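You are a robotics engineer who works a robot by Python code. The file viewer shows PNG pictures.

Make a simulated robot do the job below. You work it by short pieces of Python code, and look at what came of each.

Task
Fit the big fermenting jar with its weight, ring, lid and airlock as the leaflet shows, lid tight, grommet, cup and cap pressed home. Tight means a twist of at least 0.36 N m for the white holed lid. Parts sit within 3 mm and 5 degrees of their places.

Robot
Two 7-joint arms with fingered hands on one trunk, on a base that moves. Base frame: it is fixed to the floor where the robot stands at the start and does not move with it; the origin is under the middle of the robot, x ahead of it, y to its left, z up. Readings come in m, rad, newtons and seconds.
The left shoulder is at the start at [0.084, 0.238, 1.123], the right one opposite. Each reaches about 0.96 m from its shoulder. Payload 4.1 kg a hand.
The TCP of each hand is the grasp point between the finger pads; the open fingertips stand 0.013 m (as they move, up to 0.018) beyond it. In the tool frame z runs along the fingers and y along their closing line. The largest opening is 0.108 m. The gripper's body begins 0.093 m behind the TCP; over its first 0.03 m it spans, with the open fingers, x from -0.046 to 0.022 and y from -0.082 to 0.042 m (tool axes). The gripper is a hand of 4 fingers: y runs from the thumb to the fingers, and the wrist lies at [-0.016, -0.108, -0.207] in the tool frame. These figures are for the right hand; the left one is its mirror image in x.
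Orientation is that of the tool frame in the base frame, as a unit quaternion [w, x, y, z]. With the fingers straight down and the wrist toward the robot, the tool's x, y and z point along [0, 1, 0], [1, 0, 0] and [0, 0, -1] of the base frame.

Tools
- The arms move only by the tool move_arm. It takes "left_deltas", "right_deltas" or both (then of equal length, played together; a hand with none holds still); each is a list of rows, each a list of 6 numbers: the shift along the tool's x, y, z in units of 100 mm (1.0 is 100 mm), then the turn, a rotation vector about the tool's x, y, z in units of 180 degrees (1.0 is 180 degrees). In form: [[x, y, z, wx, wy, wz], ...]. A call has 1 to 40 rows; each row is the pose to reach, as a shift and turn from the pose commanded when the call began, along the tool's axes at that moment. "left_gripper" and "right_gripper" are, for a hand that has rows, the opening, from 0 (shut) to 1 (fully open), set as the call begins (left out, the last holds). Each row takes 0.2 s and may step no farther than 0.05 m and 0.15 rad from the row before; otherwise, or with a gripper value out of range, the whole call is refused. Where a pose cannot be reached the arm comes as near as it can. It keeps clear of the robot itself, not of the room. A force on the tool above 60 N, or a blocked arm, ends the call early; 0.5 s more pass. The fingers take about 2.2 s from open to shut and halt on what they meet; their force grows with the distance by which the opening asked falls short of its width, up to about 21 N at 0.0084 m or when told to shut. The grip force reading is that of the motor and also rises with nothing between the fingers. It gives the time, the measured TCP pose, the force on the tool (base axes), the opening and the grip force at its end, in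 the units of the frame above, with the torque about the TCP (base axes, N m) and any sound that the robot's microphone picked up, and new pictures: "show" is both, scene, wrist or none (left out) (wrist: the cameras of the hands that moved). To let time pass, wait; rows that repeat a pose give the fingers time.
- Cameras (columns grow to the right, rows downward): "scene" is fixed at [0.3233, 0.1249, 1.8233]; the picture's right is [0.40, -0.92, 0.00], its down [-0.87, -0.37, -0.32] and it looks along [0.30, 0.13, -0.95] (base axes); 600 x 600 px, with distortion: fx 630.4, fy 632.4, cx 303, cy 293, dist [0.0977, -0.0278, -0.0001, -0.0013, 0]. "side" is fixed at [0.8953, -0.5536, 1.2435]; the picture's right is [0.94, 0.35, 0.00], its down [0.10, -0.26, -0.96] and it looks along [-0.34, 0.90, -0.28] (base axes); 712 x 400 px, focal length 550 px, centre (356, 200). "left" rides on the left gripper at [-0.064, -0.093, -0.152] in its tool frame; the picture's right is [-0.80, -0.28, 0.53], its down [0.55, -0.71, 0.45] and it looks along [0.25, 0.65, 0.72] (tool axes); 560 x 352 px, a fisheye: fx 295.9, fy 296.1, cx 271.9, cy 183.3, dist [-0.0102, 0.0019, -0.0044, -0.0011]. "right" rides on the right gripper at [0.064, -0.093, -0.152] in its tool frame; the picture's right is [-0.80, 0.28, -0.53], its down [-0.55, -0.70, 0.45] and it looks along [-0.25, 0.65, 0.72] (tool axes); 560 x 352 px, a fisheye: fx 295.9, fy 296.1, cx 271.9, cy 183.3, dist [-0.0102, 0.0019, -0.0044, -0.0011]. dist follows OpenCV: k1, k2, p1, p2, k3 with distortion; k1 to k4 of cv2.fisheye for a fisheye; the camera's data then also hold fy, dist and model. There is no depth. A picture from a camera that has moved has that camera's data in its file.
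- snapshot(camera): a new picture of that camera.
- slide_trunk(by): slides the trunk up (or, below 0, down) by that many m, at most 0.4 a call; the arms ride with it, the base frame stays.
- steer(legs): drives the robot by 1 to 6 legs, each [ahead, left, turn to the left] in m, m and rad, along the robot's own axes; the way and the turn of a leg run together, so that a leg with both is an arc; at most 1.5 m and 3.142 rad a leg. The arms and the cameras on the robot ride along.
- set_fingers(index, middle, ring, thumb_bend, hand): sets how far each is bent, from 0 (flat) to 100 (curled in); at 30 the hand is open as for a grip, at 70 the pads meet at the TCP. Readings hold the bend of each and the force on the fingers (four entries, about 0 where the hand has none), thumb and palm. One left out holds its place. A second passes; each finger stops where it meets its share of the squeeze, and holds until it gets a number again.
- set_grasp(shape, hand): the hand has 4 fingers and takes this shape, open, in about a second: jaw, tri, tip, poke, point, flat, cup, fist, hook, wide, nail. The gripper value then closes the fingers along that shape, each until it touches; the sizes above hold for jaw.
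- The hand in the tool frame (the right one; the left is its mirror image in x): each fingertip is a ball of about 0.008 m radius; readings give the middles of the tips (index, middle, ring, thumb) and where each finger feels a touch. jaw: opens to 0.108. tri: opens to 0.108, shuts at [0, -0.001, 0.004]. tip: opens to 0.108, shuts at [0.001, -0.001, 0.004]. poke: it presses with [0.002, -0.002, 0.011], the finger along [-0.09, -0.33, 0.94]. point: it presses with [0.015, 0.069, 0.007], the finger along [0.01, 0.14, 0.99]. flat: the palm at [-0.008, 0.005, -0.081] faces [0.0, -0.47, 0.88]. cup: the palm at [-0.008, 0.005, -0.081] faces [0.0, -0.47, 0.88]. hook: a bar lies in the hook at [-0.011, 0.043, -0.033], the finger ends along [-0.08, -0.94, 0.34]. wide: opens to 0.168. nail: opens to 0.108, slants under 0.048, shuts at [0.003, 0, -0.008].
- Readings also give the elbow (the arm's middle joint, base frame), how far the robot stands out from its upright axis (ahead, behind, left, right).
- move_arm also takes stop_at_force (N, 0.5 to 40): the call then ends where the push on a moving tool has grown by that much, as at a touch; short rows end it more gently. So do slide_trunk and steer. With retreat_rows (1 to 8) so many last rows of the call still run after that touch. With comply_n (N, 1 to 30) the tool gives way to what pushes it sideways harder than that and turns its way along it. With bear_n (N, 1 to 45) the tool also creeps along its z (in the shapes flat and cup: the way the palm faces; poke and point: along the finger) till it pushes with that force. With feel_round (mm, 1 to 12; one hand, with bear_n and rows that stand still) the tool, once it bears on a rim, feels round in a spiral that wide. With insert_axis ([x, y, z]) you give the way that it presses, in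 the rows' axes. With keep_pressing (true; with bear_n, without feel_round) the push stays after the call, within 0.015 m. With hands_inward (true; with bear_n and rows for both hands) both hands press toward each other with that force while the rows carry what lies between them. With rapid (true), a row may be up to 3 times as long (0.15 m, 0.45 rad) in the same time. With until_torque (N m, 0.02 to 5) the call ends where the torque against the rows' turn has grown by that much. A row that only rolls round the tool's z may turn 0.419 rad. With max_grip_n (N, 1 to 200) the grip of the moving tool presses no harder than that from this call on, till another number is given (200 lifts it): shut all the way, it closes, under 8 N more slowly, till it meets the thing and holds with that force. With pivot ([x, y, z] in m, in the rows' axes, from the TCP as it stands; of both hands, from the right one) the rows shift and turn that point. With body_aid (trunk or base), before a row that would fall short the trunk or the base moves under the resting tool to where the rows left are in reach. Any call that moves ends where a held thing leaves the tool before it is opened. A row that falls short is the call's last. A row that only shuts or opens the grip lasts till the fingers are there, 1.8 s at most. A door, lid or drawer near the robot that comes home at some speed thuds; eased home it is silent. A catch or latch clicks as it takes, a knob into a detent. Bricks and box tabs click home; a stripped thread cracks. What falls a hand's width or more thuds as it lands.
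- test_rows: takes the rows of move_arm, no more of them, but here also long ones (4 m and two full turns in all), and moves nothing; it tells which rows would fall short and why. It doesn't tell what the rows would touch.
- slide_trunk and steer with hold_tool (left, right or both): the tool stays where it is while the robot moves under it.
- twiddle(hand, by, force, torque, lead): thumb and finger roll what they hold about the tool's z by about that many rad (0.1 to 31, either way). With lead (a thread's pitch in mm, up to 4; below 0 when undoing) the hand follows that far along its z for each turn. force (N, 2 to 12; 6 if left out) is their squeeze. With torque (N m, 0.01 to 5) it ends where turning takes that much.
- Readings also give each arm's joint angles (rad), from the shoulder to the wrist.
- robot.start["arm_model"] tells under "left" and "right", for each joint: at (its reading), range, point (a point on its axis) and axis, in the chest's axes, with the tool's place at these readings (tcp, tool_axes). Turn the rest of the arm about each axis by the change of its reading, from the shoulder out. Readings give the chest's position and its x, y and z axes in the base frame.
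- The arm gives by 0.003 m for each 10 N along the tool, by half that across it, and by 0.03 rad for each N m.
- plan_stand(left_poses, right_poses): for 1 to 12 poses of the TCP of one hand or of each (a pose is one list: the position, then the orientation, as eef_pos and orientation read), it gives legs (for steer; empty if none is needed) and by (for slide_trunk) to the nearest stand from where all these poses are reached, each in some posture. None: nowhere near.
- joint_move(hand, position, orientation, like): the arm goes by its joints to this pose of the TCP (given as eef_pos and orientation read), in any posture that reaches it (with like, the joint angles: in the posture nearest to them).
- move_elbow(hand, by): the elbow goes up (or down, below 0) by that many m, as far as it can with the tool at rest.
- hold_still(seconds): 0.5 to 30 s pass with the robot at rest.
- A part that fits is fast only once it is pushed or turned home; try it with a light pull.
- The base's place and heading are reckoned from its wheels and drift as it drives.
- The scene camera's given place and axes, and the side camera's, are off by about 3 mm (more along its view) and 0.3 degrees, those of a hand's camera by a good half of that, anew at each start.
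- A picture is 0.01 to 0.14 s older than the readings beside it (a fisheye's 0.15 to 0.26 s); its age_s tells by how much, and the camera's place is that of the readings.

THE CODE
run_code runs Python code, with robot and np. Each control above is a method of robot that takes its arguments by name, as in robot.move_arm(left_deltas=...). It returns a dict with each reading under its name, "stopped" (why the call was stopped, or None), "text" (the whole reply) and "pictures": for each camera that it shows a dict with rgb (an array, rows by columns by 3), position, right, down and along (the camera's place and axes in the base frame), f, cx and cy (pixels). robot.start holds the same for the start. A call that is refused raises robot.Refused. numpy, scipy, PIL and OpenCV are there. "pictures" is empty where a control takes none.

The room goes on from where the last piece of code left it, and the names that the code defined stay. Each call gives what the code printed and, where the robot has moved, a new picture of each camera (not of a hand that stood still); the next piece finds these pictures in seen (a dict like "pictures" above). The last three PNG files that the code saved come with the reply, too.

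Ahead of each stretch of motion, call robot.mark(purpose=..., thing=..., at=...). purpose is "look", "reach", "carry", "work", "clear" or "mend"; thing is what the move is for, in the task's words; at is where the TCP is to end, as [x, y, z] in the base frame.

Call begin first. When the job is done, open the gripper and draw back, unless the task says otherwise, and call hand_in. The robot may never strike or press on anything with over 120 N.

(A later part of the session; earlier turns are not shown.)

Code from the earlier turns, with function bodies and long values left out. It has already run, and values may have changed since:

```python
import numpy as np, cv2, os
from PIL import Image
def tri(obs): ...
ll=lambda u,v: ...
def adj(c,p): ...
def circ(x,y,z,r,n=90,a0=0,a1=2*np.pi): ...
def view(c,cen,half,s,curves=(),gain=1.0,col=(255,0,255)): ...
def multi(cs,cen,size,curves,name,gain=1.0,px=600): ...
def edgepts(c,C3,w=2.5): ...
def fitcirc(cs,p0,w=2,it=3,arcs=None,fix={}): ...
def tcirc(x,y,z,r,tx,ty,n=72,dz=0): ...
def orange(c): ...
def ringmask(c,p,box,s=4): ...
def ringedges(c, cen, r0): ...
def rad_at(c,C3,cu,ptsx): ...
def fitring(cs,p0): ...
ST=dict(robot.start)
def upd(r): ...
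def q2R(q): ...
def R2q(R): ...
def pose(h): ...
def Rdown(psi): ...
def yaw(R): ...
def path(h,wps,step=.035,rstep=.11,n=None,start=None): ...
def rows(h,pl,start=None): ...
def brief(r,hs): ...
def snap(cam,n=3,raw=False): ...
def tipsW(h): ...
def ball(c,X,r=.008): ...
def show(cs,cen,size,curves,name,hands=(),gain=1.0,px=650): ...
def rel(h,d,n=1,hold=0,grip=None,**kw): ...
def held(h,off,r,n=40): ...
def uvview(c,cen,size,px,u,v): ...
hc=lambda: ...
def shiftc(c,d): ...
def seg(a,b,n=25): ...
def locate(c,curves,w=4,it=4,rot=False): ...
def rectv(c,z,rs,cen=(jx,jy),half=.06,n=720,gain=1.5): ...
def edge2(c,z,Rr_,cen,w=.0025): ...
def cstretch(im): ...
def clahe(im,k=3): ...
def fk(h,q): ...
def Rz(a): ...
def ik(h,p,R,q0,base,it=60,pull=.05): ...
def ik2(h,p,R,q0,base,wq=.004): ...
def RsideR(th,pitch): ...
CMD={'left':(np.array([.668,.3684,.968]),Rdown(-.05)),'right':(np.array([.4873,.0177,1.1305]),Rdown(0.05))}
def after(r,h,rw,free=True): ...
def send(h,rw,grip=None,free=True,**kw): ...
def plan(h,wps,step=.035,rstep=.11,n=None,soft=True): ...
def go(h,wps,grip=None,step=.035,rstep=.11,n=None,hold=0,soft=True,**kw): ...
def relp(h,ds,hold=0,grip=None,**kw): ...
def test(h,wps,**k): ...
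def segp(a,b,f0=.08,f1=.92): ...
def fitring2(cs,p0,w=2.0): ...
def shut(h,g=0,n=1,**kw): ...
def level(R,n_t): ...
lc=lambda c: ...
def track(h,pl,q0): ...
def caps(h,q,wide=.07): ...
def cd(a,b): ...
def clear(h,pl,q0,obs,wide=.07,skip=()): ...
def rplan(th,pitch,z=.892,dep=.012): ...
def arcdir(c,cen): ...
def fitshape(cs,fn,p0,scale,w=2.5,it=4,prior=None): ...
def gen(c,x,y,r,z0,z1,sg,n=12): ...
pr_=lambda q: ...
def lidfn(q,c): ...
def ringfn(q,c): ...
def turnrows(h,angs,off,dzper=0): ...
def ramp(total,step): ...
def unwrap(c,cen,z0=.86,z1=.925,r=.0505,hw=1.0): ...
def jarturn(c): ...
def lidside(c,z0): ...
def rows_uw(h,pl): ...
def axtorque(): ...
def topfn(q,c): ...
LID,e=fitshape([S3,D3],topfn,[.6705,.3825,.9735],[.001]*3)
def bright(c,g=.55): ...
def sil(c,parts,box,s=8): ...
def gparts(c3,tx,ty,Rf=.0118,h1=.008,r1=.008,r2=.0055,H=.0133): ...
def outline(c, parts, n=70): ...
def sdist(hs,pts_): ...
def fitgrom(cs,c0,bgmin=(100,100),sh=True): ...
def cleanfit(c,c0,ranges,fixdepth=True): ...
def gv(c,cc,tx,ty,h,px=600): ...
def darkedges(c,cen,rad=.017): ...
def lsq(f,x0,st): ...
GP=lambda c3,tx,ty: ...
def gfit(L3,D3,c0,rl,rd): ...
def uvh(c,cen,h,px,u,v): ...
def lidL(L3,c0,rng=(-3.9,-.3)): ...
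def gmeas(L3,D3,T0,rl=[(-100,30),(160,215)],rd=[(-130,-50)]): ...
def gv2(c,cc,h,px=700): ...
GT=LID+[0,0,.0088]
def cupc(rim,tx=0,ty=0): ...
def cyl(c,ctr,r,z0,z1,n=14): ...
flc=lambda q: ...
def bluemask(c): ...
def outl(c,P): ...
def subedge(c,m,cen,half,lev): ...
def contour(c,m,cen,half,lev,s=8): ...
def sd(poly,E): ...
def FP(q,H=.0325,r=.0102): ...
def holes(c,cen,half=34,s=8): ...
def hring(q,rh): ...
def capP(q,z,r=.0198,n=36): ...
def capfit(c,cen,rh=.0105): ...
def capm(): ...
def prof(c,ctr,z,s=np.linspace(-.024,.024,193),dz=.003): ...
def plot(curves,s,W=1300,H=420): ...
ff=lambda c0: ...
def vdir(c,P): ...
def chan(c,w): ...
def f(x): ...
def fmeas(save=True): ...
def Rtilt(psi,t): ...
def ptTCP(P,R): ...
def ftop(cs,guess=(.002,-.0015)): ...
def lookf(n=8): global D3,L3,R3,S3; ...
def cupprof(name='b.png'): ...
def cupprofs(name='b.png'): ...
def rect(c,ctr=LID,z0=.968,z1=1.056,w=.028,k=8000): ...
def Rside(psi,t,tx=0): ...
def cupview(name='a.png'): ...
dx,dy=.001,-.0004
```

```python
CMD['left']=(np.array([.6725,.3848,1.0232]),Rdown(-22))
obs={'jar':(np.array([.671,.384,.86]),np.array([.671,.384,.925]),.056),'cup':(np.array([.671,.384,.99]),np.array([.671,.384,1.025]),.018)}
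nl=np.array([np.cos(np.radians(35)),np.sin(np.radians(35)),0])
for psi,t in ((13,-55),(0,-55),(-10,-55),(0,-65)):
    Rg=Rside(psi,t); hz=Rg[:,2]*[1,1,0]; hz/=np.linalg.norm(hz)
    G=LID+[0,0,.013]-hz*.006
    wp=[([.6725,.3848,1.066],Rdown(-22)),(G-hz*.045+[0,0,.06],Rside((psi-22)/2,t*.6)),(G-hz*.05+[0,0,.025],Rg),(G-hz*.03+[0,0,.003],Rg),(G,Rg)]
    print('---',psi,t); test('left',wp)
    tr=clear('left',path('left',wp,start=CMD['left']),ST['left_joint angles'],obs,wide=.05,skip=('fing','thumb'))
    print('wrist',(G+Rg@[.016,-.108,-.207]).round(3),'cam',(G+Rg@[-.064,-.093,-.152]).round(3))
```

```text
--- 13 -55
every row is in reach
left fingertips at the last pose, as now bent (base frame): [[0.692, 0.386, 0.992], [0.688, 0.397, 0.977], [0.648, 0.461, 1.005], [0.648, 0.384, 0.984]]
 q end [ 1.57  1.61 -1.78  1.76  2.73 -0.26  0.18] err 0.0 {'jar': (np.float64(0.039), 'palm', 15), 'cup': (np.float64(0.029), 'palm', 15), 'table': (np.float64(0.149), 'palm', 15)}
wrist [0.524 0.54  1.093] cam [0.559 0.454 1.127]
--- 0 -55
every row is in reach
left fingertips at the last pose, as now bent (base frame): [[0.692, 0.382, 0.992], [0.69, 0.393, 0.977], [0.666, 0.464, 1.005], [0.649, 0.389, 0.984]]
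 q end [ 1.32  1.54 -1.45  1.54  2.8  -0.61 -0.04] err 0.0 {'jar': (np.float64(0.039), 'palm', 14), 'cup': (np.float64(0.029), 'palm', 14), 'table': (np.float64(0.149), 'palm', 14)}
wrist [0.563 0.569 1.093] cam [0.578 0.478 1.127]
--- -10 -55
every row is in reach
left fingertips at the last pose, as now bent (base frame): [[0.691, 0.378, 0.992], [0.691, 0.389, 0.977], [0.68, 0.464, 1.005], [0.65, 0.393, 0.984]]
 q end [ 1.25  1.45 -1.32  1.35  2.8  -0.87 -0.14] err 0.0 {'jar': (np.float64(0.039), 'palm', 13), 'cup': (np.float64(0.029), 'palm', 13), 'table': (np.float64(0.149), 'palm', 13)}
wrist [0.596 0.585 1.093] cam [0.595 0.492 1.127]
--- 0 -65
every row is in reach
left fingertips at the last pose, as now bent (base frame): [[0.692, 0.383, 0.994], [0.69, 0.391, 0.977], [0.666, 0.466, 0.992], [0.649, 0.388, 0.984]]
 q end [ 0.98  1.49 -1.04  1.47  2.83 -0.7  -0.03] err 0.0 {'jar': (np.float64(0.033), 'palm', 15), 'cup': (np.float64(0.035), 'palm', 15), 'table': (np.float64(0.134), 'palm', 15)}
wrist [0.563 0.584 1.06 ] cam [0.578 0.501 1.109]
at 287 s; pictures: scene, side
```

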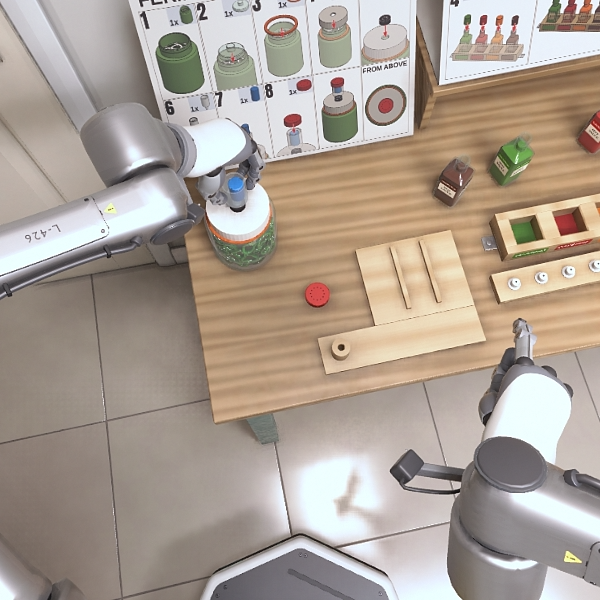

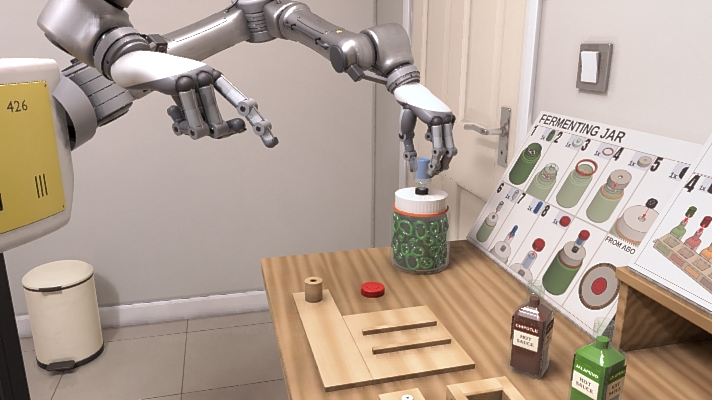

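```python
Rg=Rside(22,-55); hz=Rg[:,2]*[1,1,0]; hz/=np.linalg.norm(hz); G=LID+[0,0,.013]-hz*.006
wp=[(G-hz*.03+[0,0,.075],Rside(0,-28)),(G-hz*.045+[0,0,.04],Rg),(G-hz*.04+[0,0,.014],Rg)]
test('left',[([.6725,.3848,1.066],Rdown(-22))]+wp+[(G,Rg)])
r=relp('left',[[-.0004,0,-.0008]])
r=relp('left',[[0,0,0],[0,0,0],[0,0,0],[-.0005,0,.008],[-.001,0,.024],[-.001,.002,.046]],grip=.46)
r=upd(robot.set_grasp(shape='tip',hand='left')); brief(r,['left'])
D3=snap('side',8); Image.fromarray(rect(D3,z1=1.1,w=.05,k=5000)).save('a.png')
```

```text
every row is in reach
left fingertips at the last pose, as now bent (base frame): [[0.691, 0.39, 0.992], [0.686, 0.399, 0.977], [0.637, 0.457, 1.005], [0.649, 0.38, 0.984]]
t 287.4 stopped: None
left p [0.6727 0.3853 1.0225] yaw -22.0 z [-0.002 -0.001 -1.   ] F [0.5, -0.5, 1.8] T [-0.02, 0.01, 0.0] w 0.0263 gf 11.0
  tips [[-0.0101, 0.0214, 0.004], [0.0093, 0.0194, 0.004], [0.0269, -0.0048, -0.0711], [0.001, -0.0216, 0.0027]] ff [5.9, 6.0, 0.1, 0.1, 10.4, 0.1] bend [60.0, 62.0, 100.0, 59.0]
  q [1.92, 1.489, -1.958, 1.868, 1.707, -0.674, 0.344] elbow [0.2536, 0.5462, 1.2975]
  > left_touch: [[-0.0076, 0.0163, 0.004], [0.0063, 0.0134, 0.0033], -, [0.0008, -0.016, 0.0027]]
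  > left joints allow a turn about the tool's z of: [1.92, -3.316]
  meas-cmd left [0.6 0.5 0.1] rot [-0.001  0.002 -0.   ]
t 290.2 stopped: None
left p [0.6724 0.3863 1.0674] yaw -21.9 z [-0.001  0.002 -1.   ] F [-0.2, -0.7, 0.9] T [-0.02, 0.0, -0.01] w 0.0496 gf 0.0
  tips [[-0.0088, 0.033, 0.0043], [0.0088, 0.0337, 0.0041], [0.0272, -0.0077, -0.0604], [0.0036, -0.0331, 0.0029]] ff [0.0, 0.0, 0.0, 0.0, 0.0, 0.1] bend [51.0, 52.0, 95.0, 52.0]
  q [1.984, 1.497, -1.923, 1.829, 1.796, -0.768, 0.288] elbow [0.2463, 0.5447, 1.3099]
  > left joints allow a turn about the tool's z of: [1.745, -3.316]
  meas-cmd left [ 1.1 -0.6 -1. ] rot [0.002 0.001 0.001]
t 291.1 stopped: None
left p [0.6723 0.3861 1.0678] yaw -21.9 z [-0.001  0.002 -1.   ] F [-0.6, 0.0, -0.5] T [0.01, -0.03, -0.03] w 0.1051 gf 0.0
  tips [[-0.001, 0.0614, 0.0026], [0.0101, -0.0041, -0.0458], [0.0272, -0.0077, -0.0604], [0.007, -0.0597, 0.0024]] ff [0.0, 0.1, 0.1, 0.0, 0.0, 0.0] bend [30.0, 90.0, 95.0, 32.0]
  q [1.986, 1.496, -1.923, 1.829, 1.796, -0.77, 0.288] elbow [0.2455, 0.5419, 1.3121]
at 291 s; pictures: scene, left, side, a.png
```

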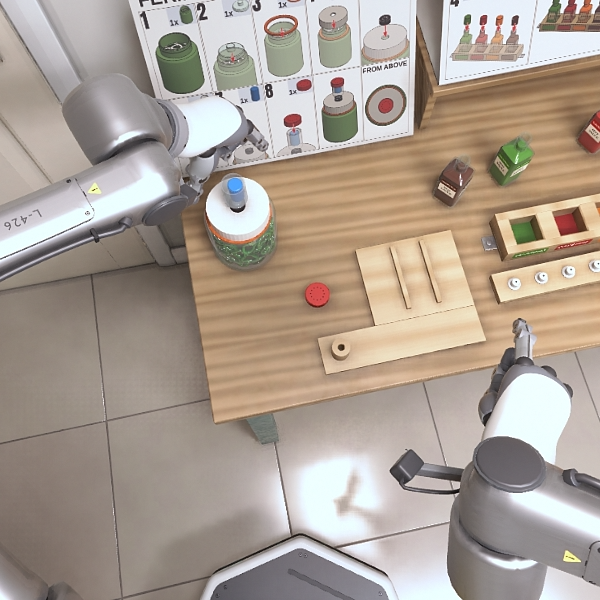

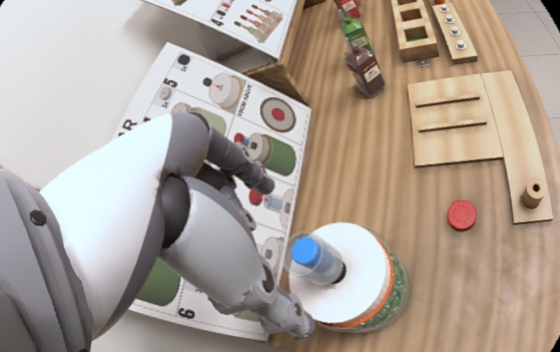

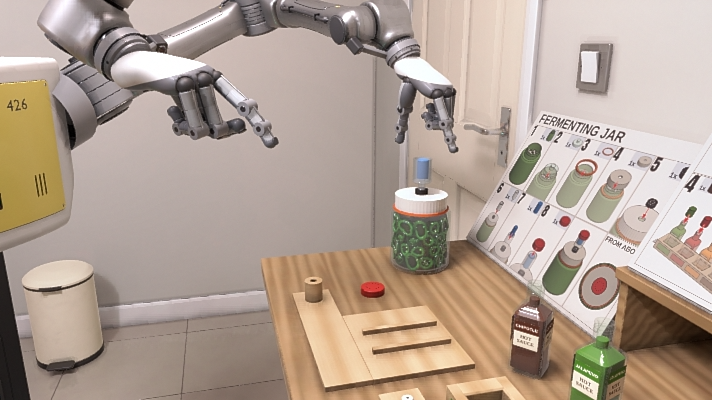

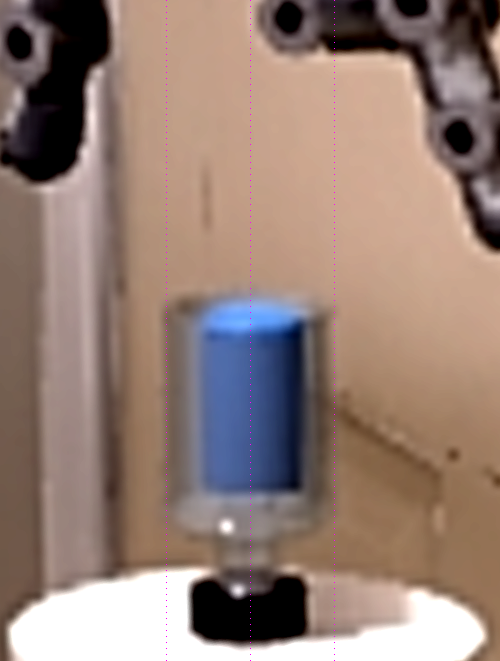

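```python
r=go('left',wp,hold=2,grip=.46)
L3=snap('left',6); D3=snap('side',12); S3=snap('scene',8)
print([t.round(4) for t in tipsW('left')])
show([D3,L3],LID+[-.005,.015,.03],.075,[circ(*GT,.012,24)],'a.png',['left'],px=700)
```

```text
t 295.2 stopped: None
left p [0.6544 0.4287 0.9999] yaw 21.9 z [ 0.304 -0.759 -0.575] F [0.0, -0.9, 0.0] T [0.01, 0.03, -0.02] w 0.0491 gf 0.0
  tips [[-0.0008, 0.0326, 0.0045], [0.0105, -0.0047, -0.0505], [0.0272, -0.0077, -0.0604], [0.0034, -0.0332, 0.0021]] ff [0.1, 0.1, 0.0, 0.0, 0.0, 0.1] bend [51.0, 93.0, 95.0, 53.0]
  q [1.756, 1.721, -2.054, 1.939, 2.128, -0.052, 0.805] elbow [0.179, 0.5903, 1.2602]
  > left_mean force: [0.08, 0.32, -0.11]
  > right_mean force: [-0.14, 0.07, 0.14]
  > left joints allow a turn about the tool's z of: [0.0, 0.0]
  meas-cmd left [ 1.   2.1 -1.1] rot [ 0.001  0.004 -0.001]
[array([0.6862, 0.437 , 0.9979]), array([0.6324, 0.4709, 1.0204]), array([0.623 , 0.4862, 1.0124]), array([0.6235, 0.4165, 0.996 ])]
at 295 s; pictures: scene, left, side, a.png
```

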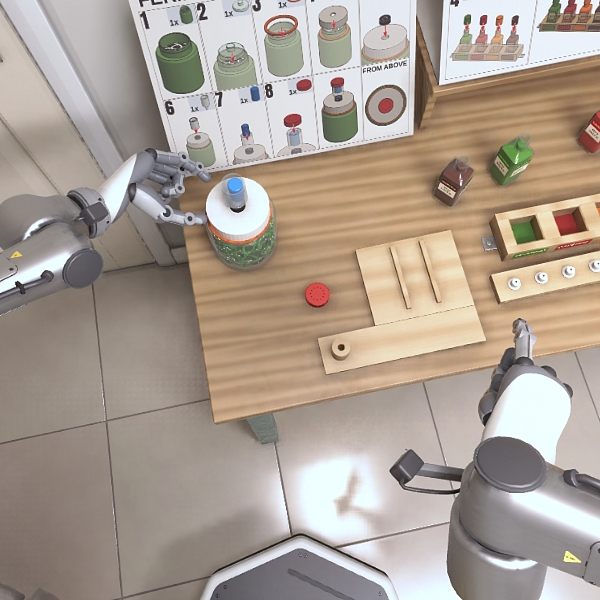

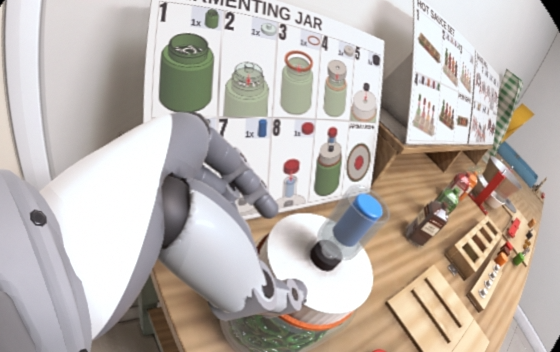

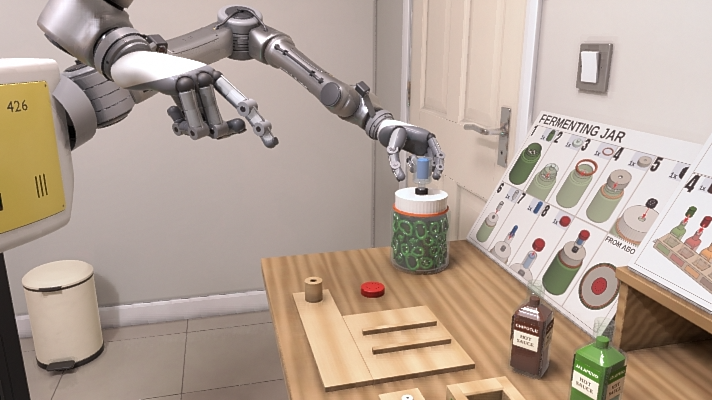

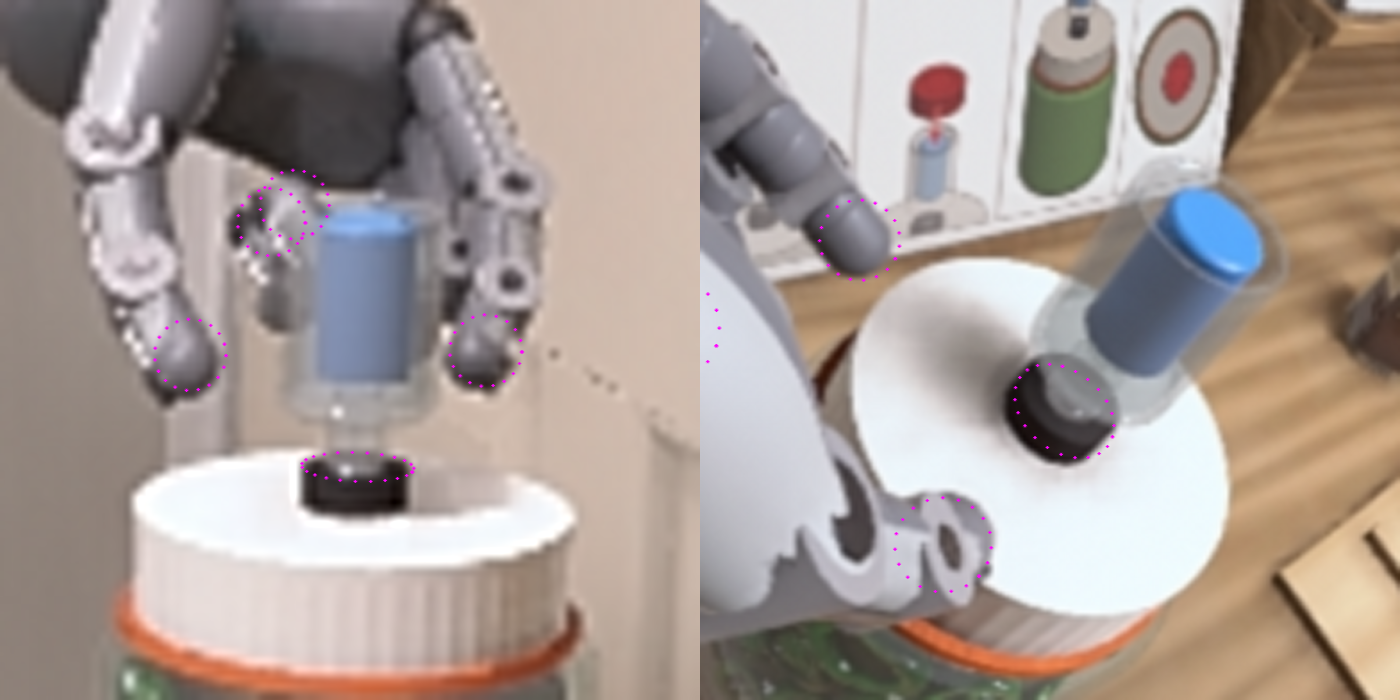

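```python
def lidH(c,c0): return fitshape([c],lambda q,c:[circ(*q,.0472,70,arcdir(c,LID)-2.9,arcdir(c,LID)+1.6)],c0,[.001]*3,w=4)
l,e=lidH(L3,LID+[.001,.001,0]); print('lid by hand cam',l.round(4),e)
T=tipsW('left'); mid=(T[0]+T[3])/2+[0,0,.0006]
tgt=(l+LID)/2-hz*.003; tgt[2]=LID[2]+.0118
d=tgt-mid; print('move',d.round(4))
rw=[np.r_[d[:2]*a,d[2]*b] for a,b in ((.1,.3),(.3,.6),(.55,.8),(.78,.9),(.93,.97),(1,1))]
r=relp('left',rw,hold=2,stop_at_force=3)
L3=snap('left',6); D3=snap('side',14); S3=snap('scene',8)
print([t.round(4) for t in tipsW('left')])
show([D3,L3],LID+[0,.005,.02],.055,[circ(*GT,.012,24)],'a.png',['left'],px=700)
```

```text
lid by hand cam [0.6742 0.3821 0.9742] 0.13613747693379646
move [ 0.0164 -0.041  -0.0117]
t 297.7 stopped: None
left p [0.6707 0.3846 0.9894] yaw 21.9 z [ 0.304 -0.759 -0.575] F [-0.5, 0.3, 1.8] T [0.0, 0.07, 0.01] w 0.049 gf 0.0
  tips [[-0.0008, 0.0326, 0.0045], [0.0105, -0.0047, -0.0505], [0.0272, -0.0077, -0.0604], [0.0034, -0.0332, 0.0021]] ff [0.0, 0.0, 0.1, 0.1, 1.5, 0.0] bend [51.0, 93.0, 95.0, 53.0]
  q [2.033, 1.548, -2.419, 1.955, 2.283, 0.127, 0.761] elbow [0.2261, 0.5583, 1.3017]
  > left_mean force: [-0.12, 0.64, 1.51]
  > left_touch: [-, -, -, [0.009, -0.0352, 0.0124]]
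  > right_mean force: [0.09, 0.01, 0.17]
  > left joints allow a turn about the tool's z of: [0.175, -0.175]
  meas-cmd left [ 0.6 -1.5  0.4] rot [ 0.001  0.003 -0.001]
[array([0.7025, 0.3929, 0.9874]), array([0.6487, 0.4268, 1.0099]), array([0.6393, 0.4421, 1.0019]), array([0.6398, 0.3724, 0.9855])]
at 298 s; pictures: scene, left, side, a.png
```

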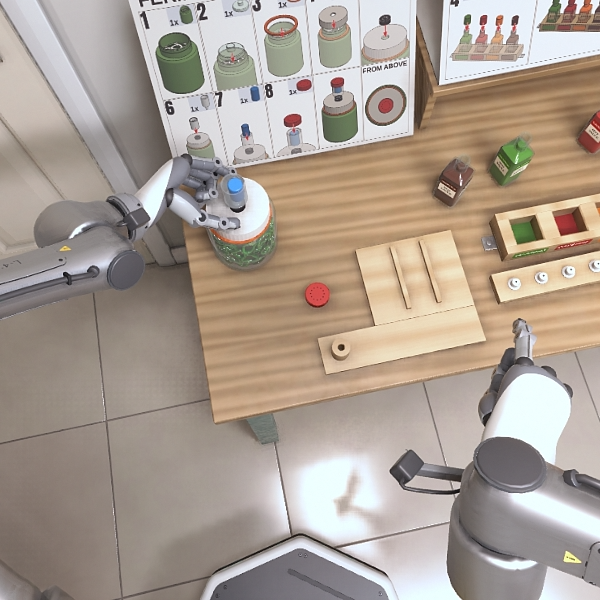

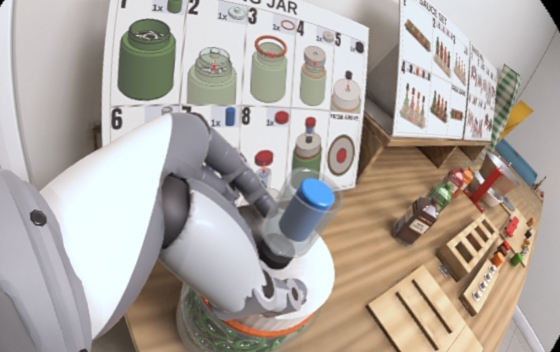

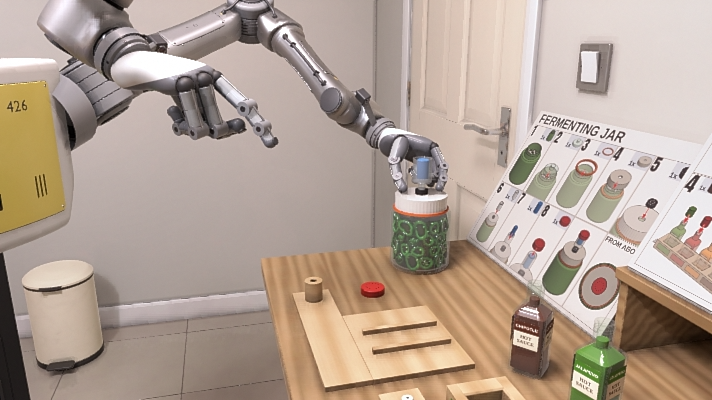

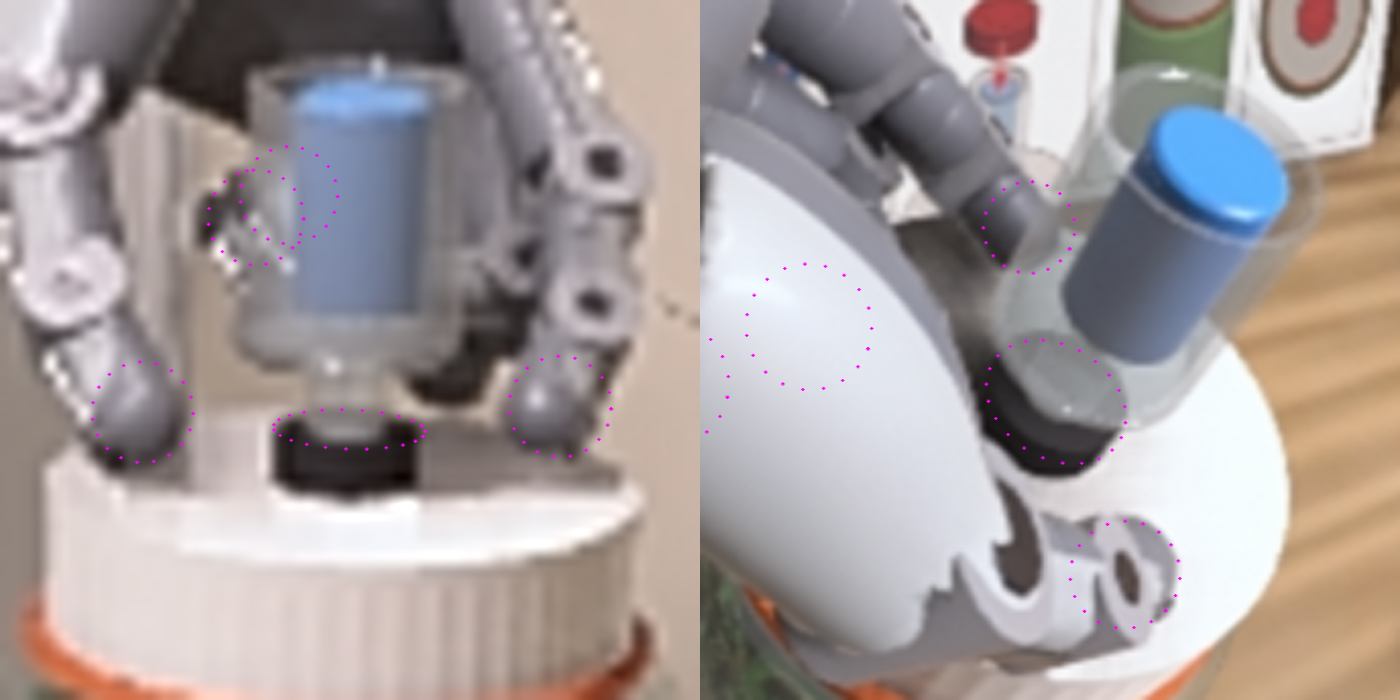

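```python
l,e=fitshape([L3],lambda q,c:[circ(*q,.0472,70,arcdir(c,LID)-2.9,arcdir(c,LID)-.5)],LID+[.002,-.001,0],[.001]*3,w=4); print('lid by hand cam',l.round(4),e)
T=tipsW('left'); mid=(T[0]+T[3])/2
print('mid-axis along hz / y:',((mid-l)@hz*1000).round(1),((mid-l)@Rg[:,1]*1000).round(1),' by LID',((mid-LID)@hz*1000).round(1),((mid-LID)@Rg[:,1]*1000).round(1),'height',((mid-l)[2]*1000).round(1))
show([S3,L3],LID+[-.005,.012,.015],.06,[circ(*GT,.012,24),circ(*LID,.0472,50)],'a.png',['left'],px=700,gain=1.2)
```

```text
lid by hand cam [0.6738 0.3825 0.9726] 0.12423157749077676
mid-axis along hz / y: -1.2 -2.4  by LID 1.3 -0.0 height 13.9
at 298 s; pictures: a.png
```

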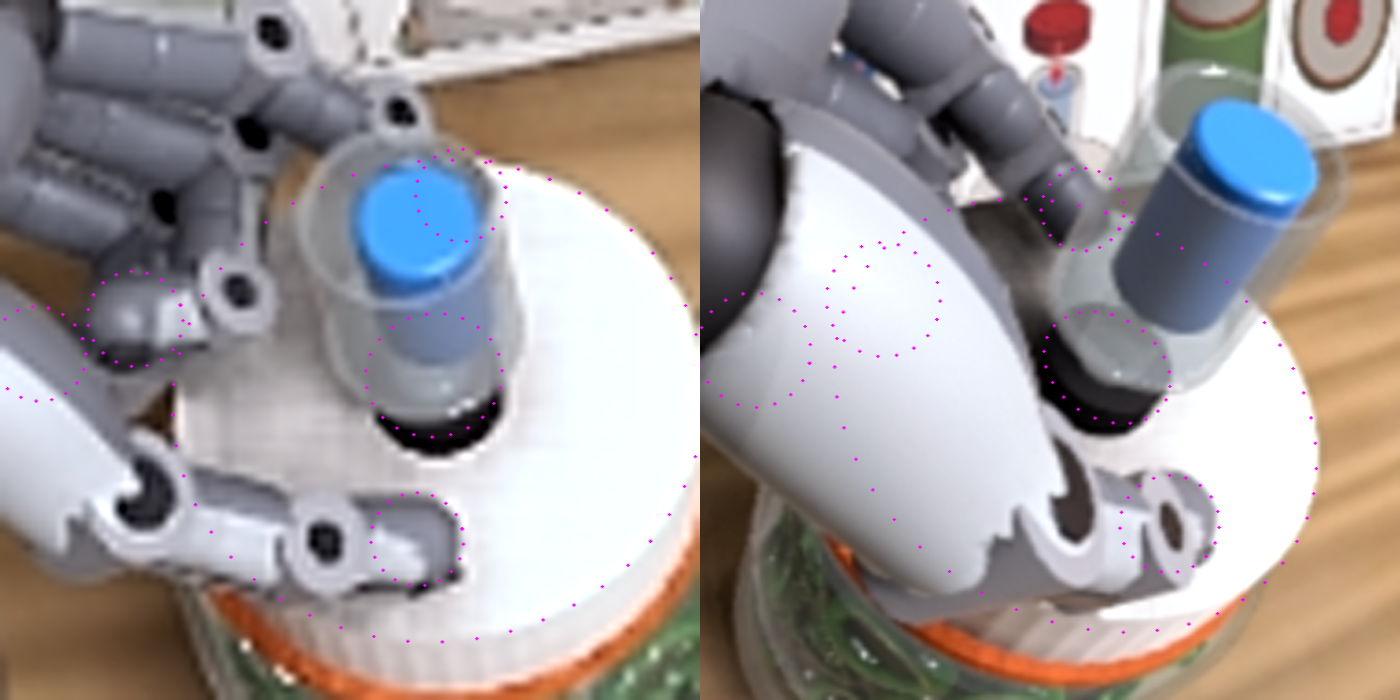

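```python
r=relp('left',[-hz*.003+[0,0,.0004],-hz*.0055+[0,0,.0002],-hz*.0055],hold=2,grip=.27)
L3=snap('left',6); D3=snap('side',14); S3=snap('scene',8)
T=tipsW('left'); mid=(T[0]+T[3])/2; print([t.round(4) for t in T],'along hz,y',((mid-LID)@hz*1000).round(1),((mid-LID)@Rg[:,1]*1000).round(1))
show([S3,D3,L3],LID+[0,.003,.018],.042,[],'a.png',['left'],px=480,gain=1.2)
```

```text
t 299.2 stopped: None
left p [0.6684 0.3896 0.9894] yaw 21.9 z [ 0.304 -0.759 -0.575] F [-0.4, -0.9, 0.4] T [-0.02, -0.05, -0.01] w 0.0285 gf 0.1
  tips [[-0.001, 0.0193, 0.0043], [0.0086, -0.0037, -0.051], [0.0272, -0.0077, -0.0604], [0.0008, -0.022, 0.0024]] ff [0.0, 0.0, 0.0, 0.1, 0.1, 0.0] bend [61.0, 93.0, 95.0, 59.0]
  q [2.016, 1.567, -2.396, 1.951, 2.262, 0.113, 0.768] elbow [0.2201, 0.563, 1.2919]
  > left_mean force: [-0.02, 0.07, -0.19]
  > right_mean force: [0.02, 0.02, 0.11]
  > left joints allow a turn about the tool's z of: [0.175, -0.175]
  meas-cmd left [ 0.2 -1.2  0.3] rot [ 0.001  0.002 -0.001]
[array([0.6878, 0.393 , 0.9877]), array([0.6476, 0.4315, 1.0117]), array([0.637 , 0.4471, 1.0019]), array([0.6486, 0.38  , 0.9874])] along hz,y -3.3 -1.3
at 299 s; pictures: scene, left, side, a.png
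```

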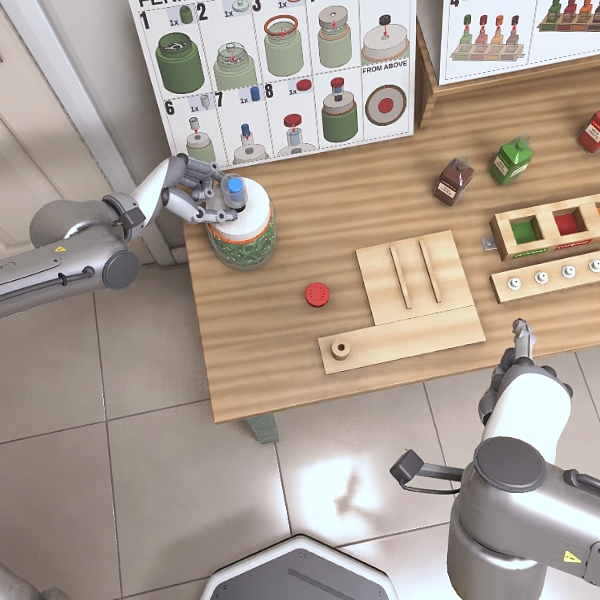

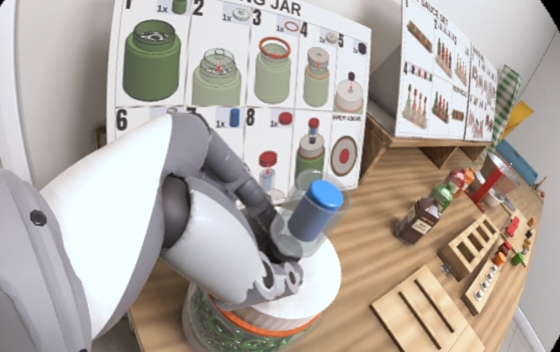

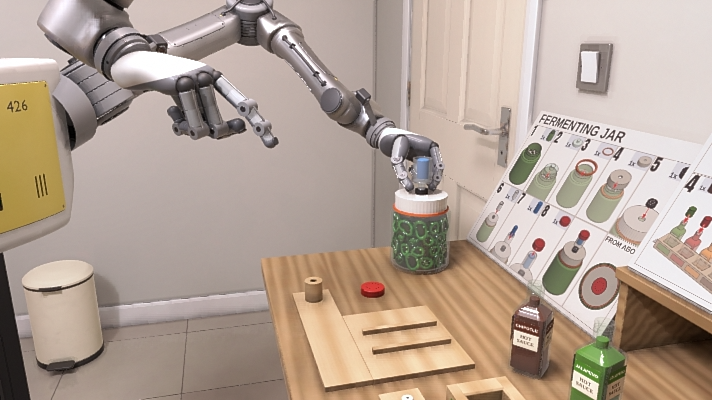

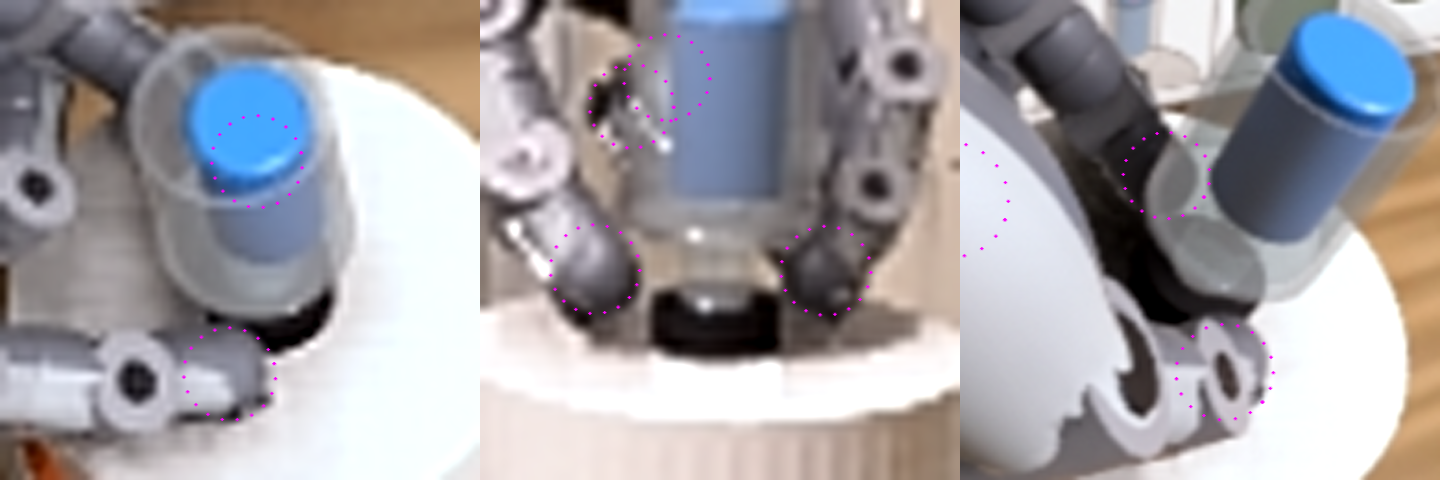

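```python
robot.mark(purpose='mend',thing='grommet',at=[0.6684,0.3896,0.987])
r=relp('left',[[0,0,-.0009]],hold=3,grip=0,max_grip_n=6)
def gview(name='a.png'):
    global L3,D3,S3
    L3=snap('left',4); D3=snap('side',12); S3=snap('scene',6)
    show([S3,D3,L3],LID+[0,.003,.022],.048,[],name,px=480,gain=1.2)
gview()
```

```text
t 300.9 stopped: None
left p [0.6689 0.3907 0.9882] yaw 22.0 z [ 0.305 -0.758 -0.576] F [0.0, 0.3, 2.0] T [0.03, -0.05, 0.0] w 0.0175 gf 3.2
  tips [[-0.001, 0.0162, 0.004], [0.0095, -0.0043, -0.0582], [0.0268, -0.0068, -0.0674], [0.0005, -0.0176, 0.0033]] ff [3.3, 0.0, 0.0, 0.1, 3.4, 0.1] bend [63.0, 98.0, 100.0, 63.0]
  q [2.014, 1.566, -2.398, 1.951, 2.262, 0.115, 0.766] elbow [0.2201, 0.563, 1.2919]
  > left_mean force: [-0.01, 0.55, 1.69]
  > left_touch: [[-0.0003, 0.0116, 0.0069], -, -, [0.0013, -0.0108, 0.0062]]
  > right_mean force: [-0.22, 0.22, 0.24]
  > left joints allow a turn about the tool's z of: [0.175, -0.175]
  meas-cmd left [ 0.7  0.2 -0.1] rot [0.002 0.001 0.   ]
at 301 s; pictures: scene, left, side, a.png
```

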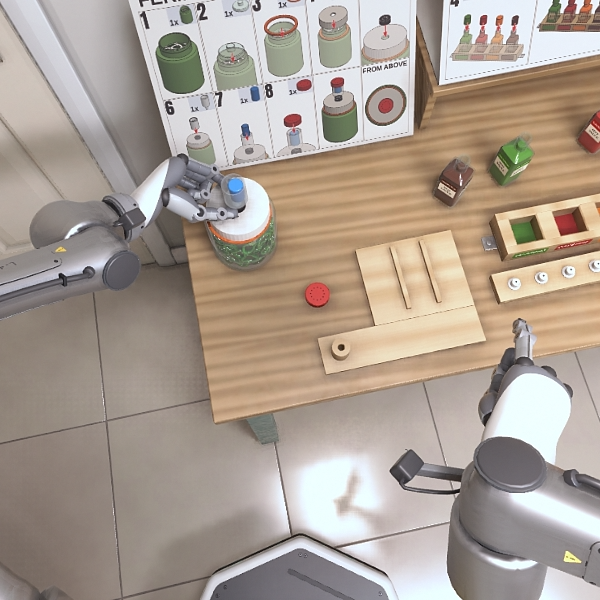

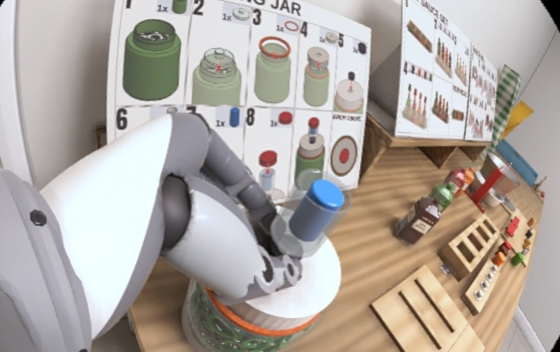

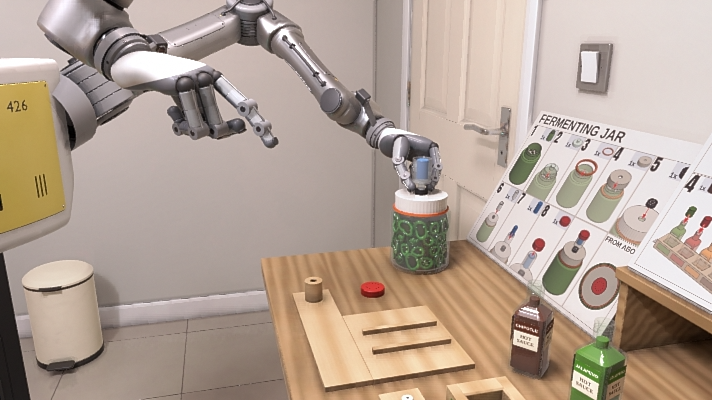

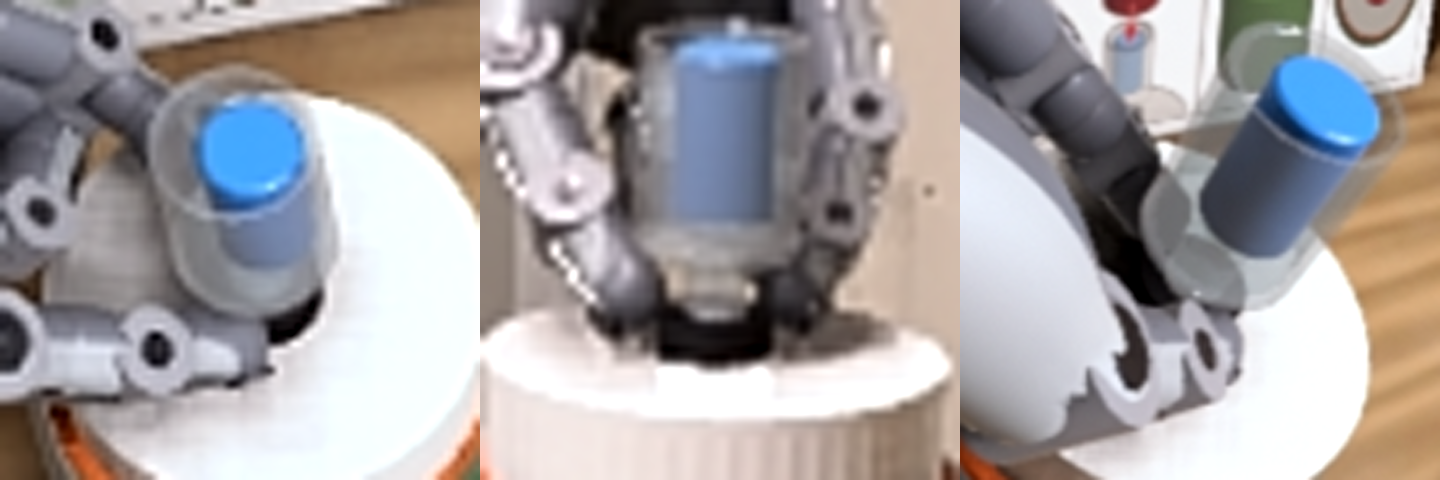

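```python
r=relp('left',[[0,0,-.0012],[0,0,-.0024],[0,0,-.0036],[0,0,-.0048]],hold=2,grip=0,max_grip_n=11)
gview()
```

```text
t 302.6 stopped: None
left p [0.667  0.392  0.9871] yaw 22.0 z [ 0.308 -0.76  -0.572] F [0.3, 0.0, 8.1] T [-0.08, 0.02, 0.04] w 0.0158 gf 9.6
  tips [[-0.0008, 0.0155, 0.005], [0.0089, -0.0035, -0.0624], [0.0272, -0.0054, -0.0691], [-0.0005, -0.0162, 0.003]] ff [10.4, 0.0, 0.1, 0.0, 11.0, 0.0] bend [63.0, 100.0, 100.0, 64.0]
  q [1.997, 1.571, -2.382, 1.951, 2.253, 0.119, 0.771] elbow [0.2229, 0.5623, 1.2901]
  > left_mean force: [-0.14, -0.15, 8.31]
  > left_touch: [[-0.0012, 0.0112, 0.0071], -, -, [0.0006, -0.0122, 0.0067]]
  > right_mean force: [0.03, 0.27, 0.06]
  > left joints allow a turn about the tool's z of: [0.175, -0.175]
  > heard: snap
  meas-cmd left [-1.4  1.4  3.6] rot [-0.002 -0.005  0.001]
at 303 s; pictures: scene, side, a.png
```

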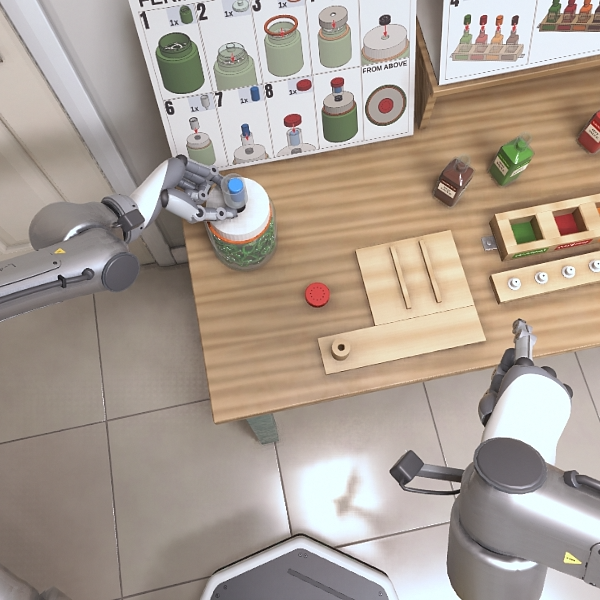

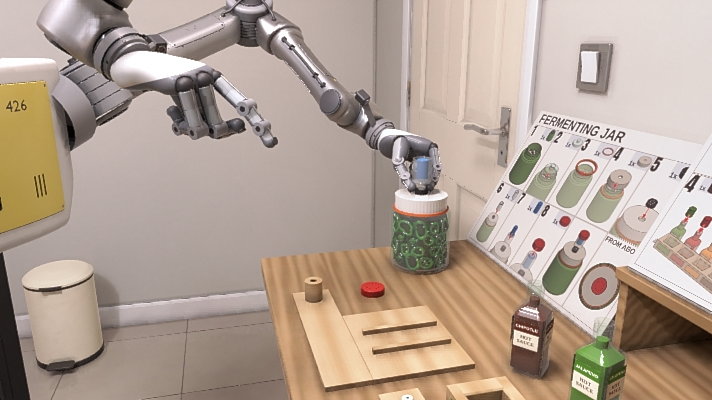

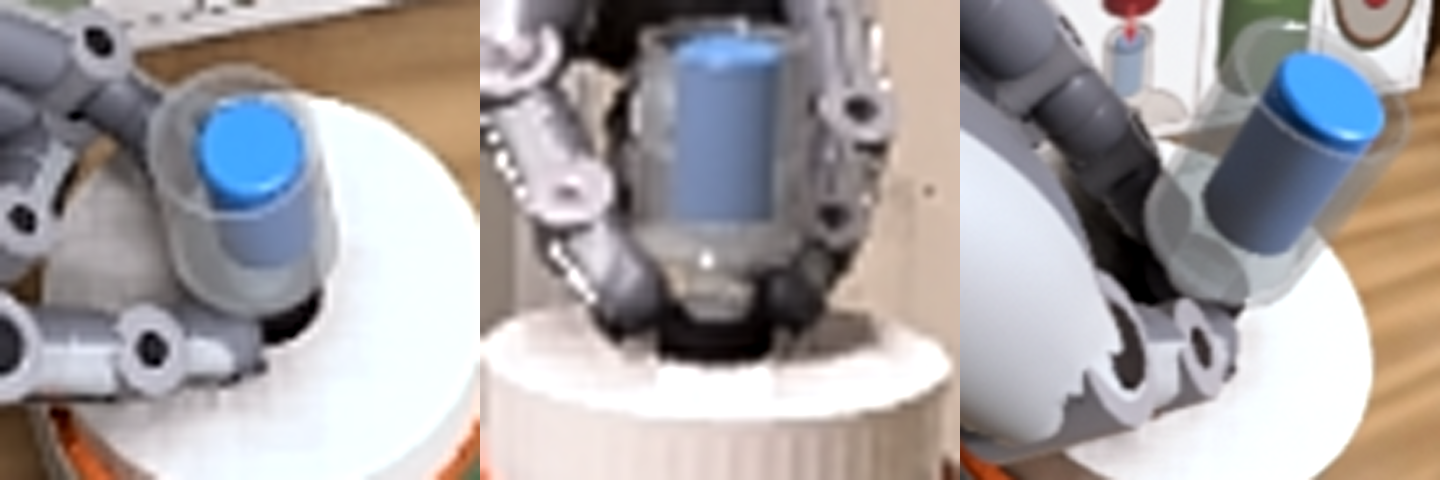

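```python
L3=snap('left',8); D3=snap('side',16); S3=snap('scene',12)
Image.fromarray(np.hstack([i[:700,:446] for i in (rect(D3),rect(S3),rect(L3))])).save('a.png')
def rimfit(c,g):
    r_,e=fitshape([c],lambda q,c:[circ(q[0],q[1],q[2],.0166,60)],g,[.001]*3,w=1.5); return r_,e
ftop([S3],guess=(.0013,-.0024))
Rp=Rtilt(33,20); BALL=np.array([.015,.0672,.0003]); FT=np.array([.6715,.3825,1.0375]); T=ptTCP(FT,Rp); print(T)
wp=[([.565,.15,1.10],Rtilt(15,20)),(T+[-.012,-.03,.052],Rp),(T+[0,0,.028],Rp),(T+[0,0,.012],Rp)]
test('right',wp)
obs=caps('left',ST['left_joint angles'],.02)
clear('right',path('right',wp+[(T,Rp)],start=CMD['right']),ST['right_joint angles'],obs,wide=.05);
```

```text
scene lid [0.6709 0.3839 0.974 ] float-lid [ 1.73 -3.38] 0.16
[0.62662371 0.33547155 1.02279815]
every row is in reach
right fingertips at the last pose, as now bent (base frame): [[0.671, 0.381, 1.056], [0.61, 0.31, 1.088], [0.614, 0.294, 1.094], [0.639, 0.356, 1.072]]
 q end [ 2.03  0.11 -1.58  1.11 -1.97  0.79 -1.93] err 0.0 {'upper': (np.float64(0.247), 'cam', 7), 'elbow': (np.float64(0.276), 'cam', 11), 'fore': (np.float64(0.076), 'cam', 13), 'j6': (np.float64(0.05), 'cam', 13), 'j7': (np.float64(0.112), 'fing', 13), 'palm': (np.float64(0.048), 'fing', 13), 'cam': (np.float64(0.079), 'palm', 12), 'fing': (np.float64(0.025), 'fing', 13), 'thumb': (np.float64(0.027), 'fing', 13), 'table': (np.float64(0.226), 'palm', 13)}
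at 303 s; pictures: scene, side, a.png
```

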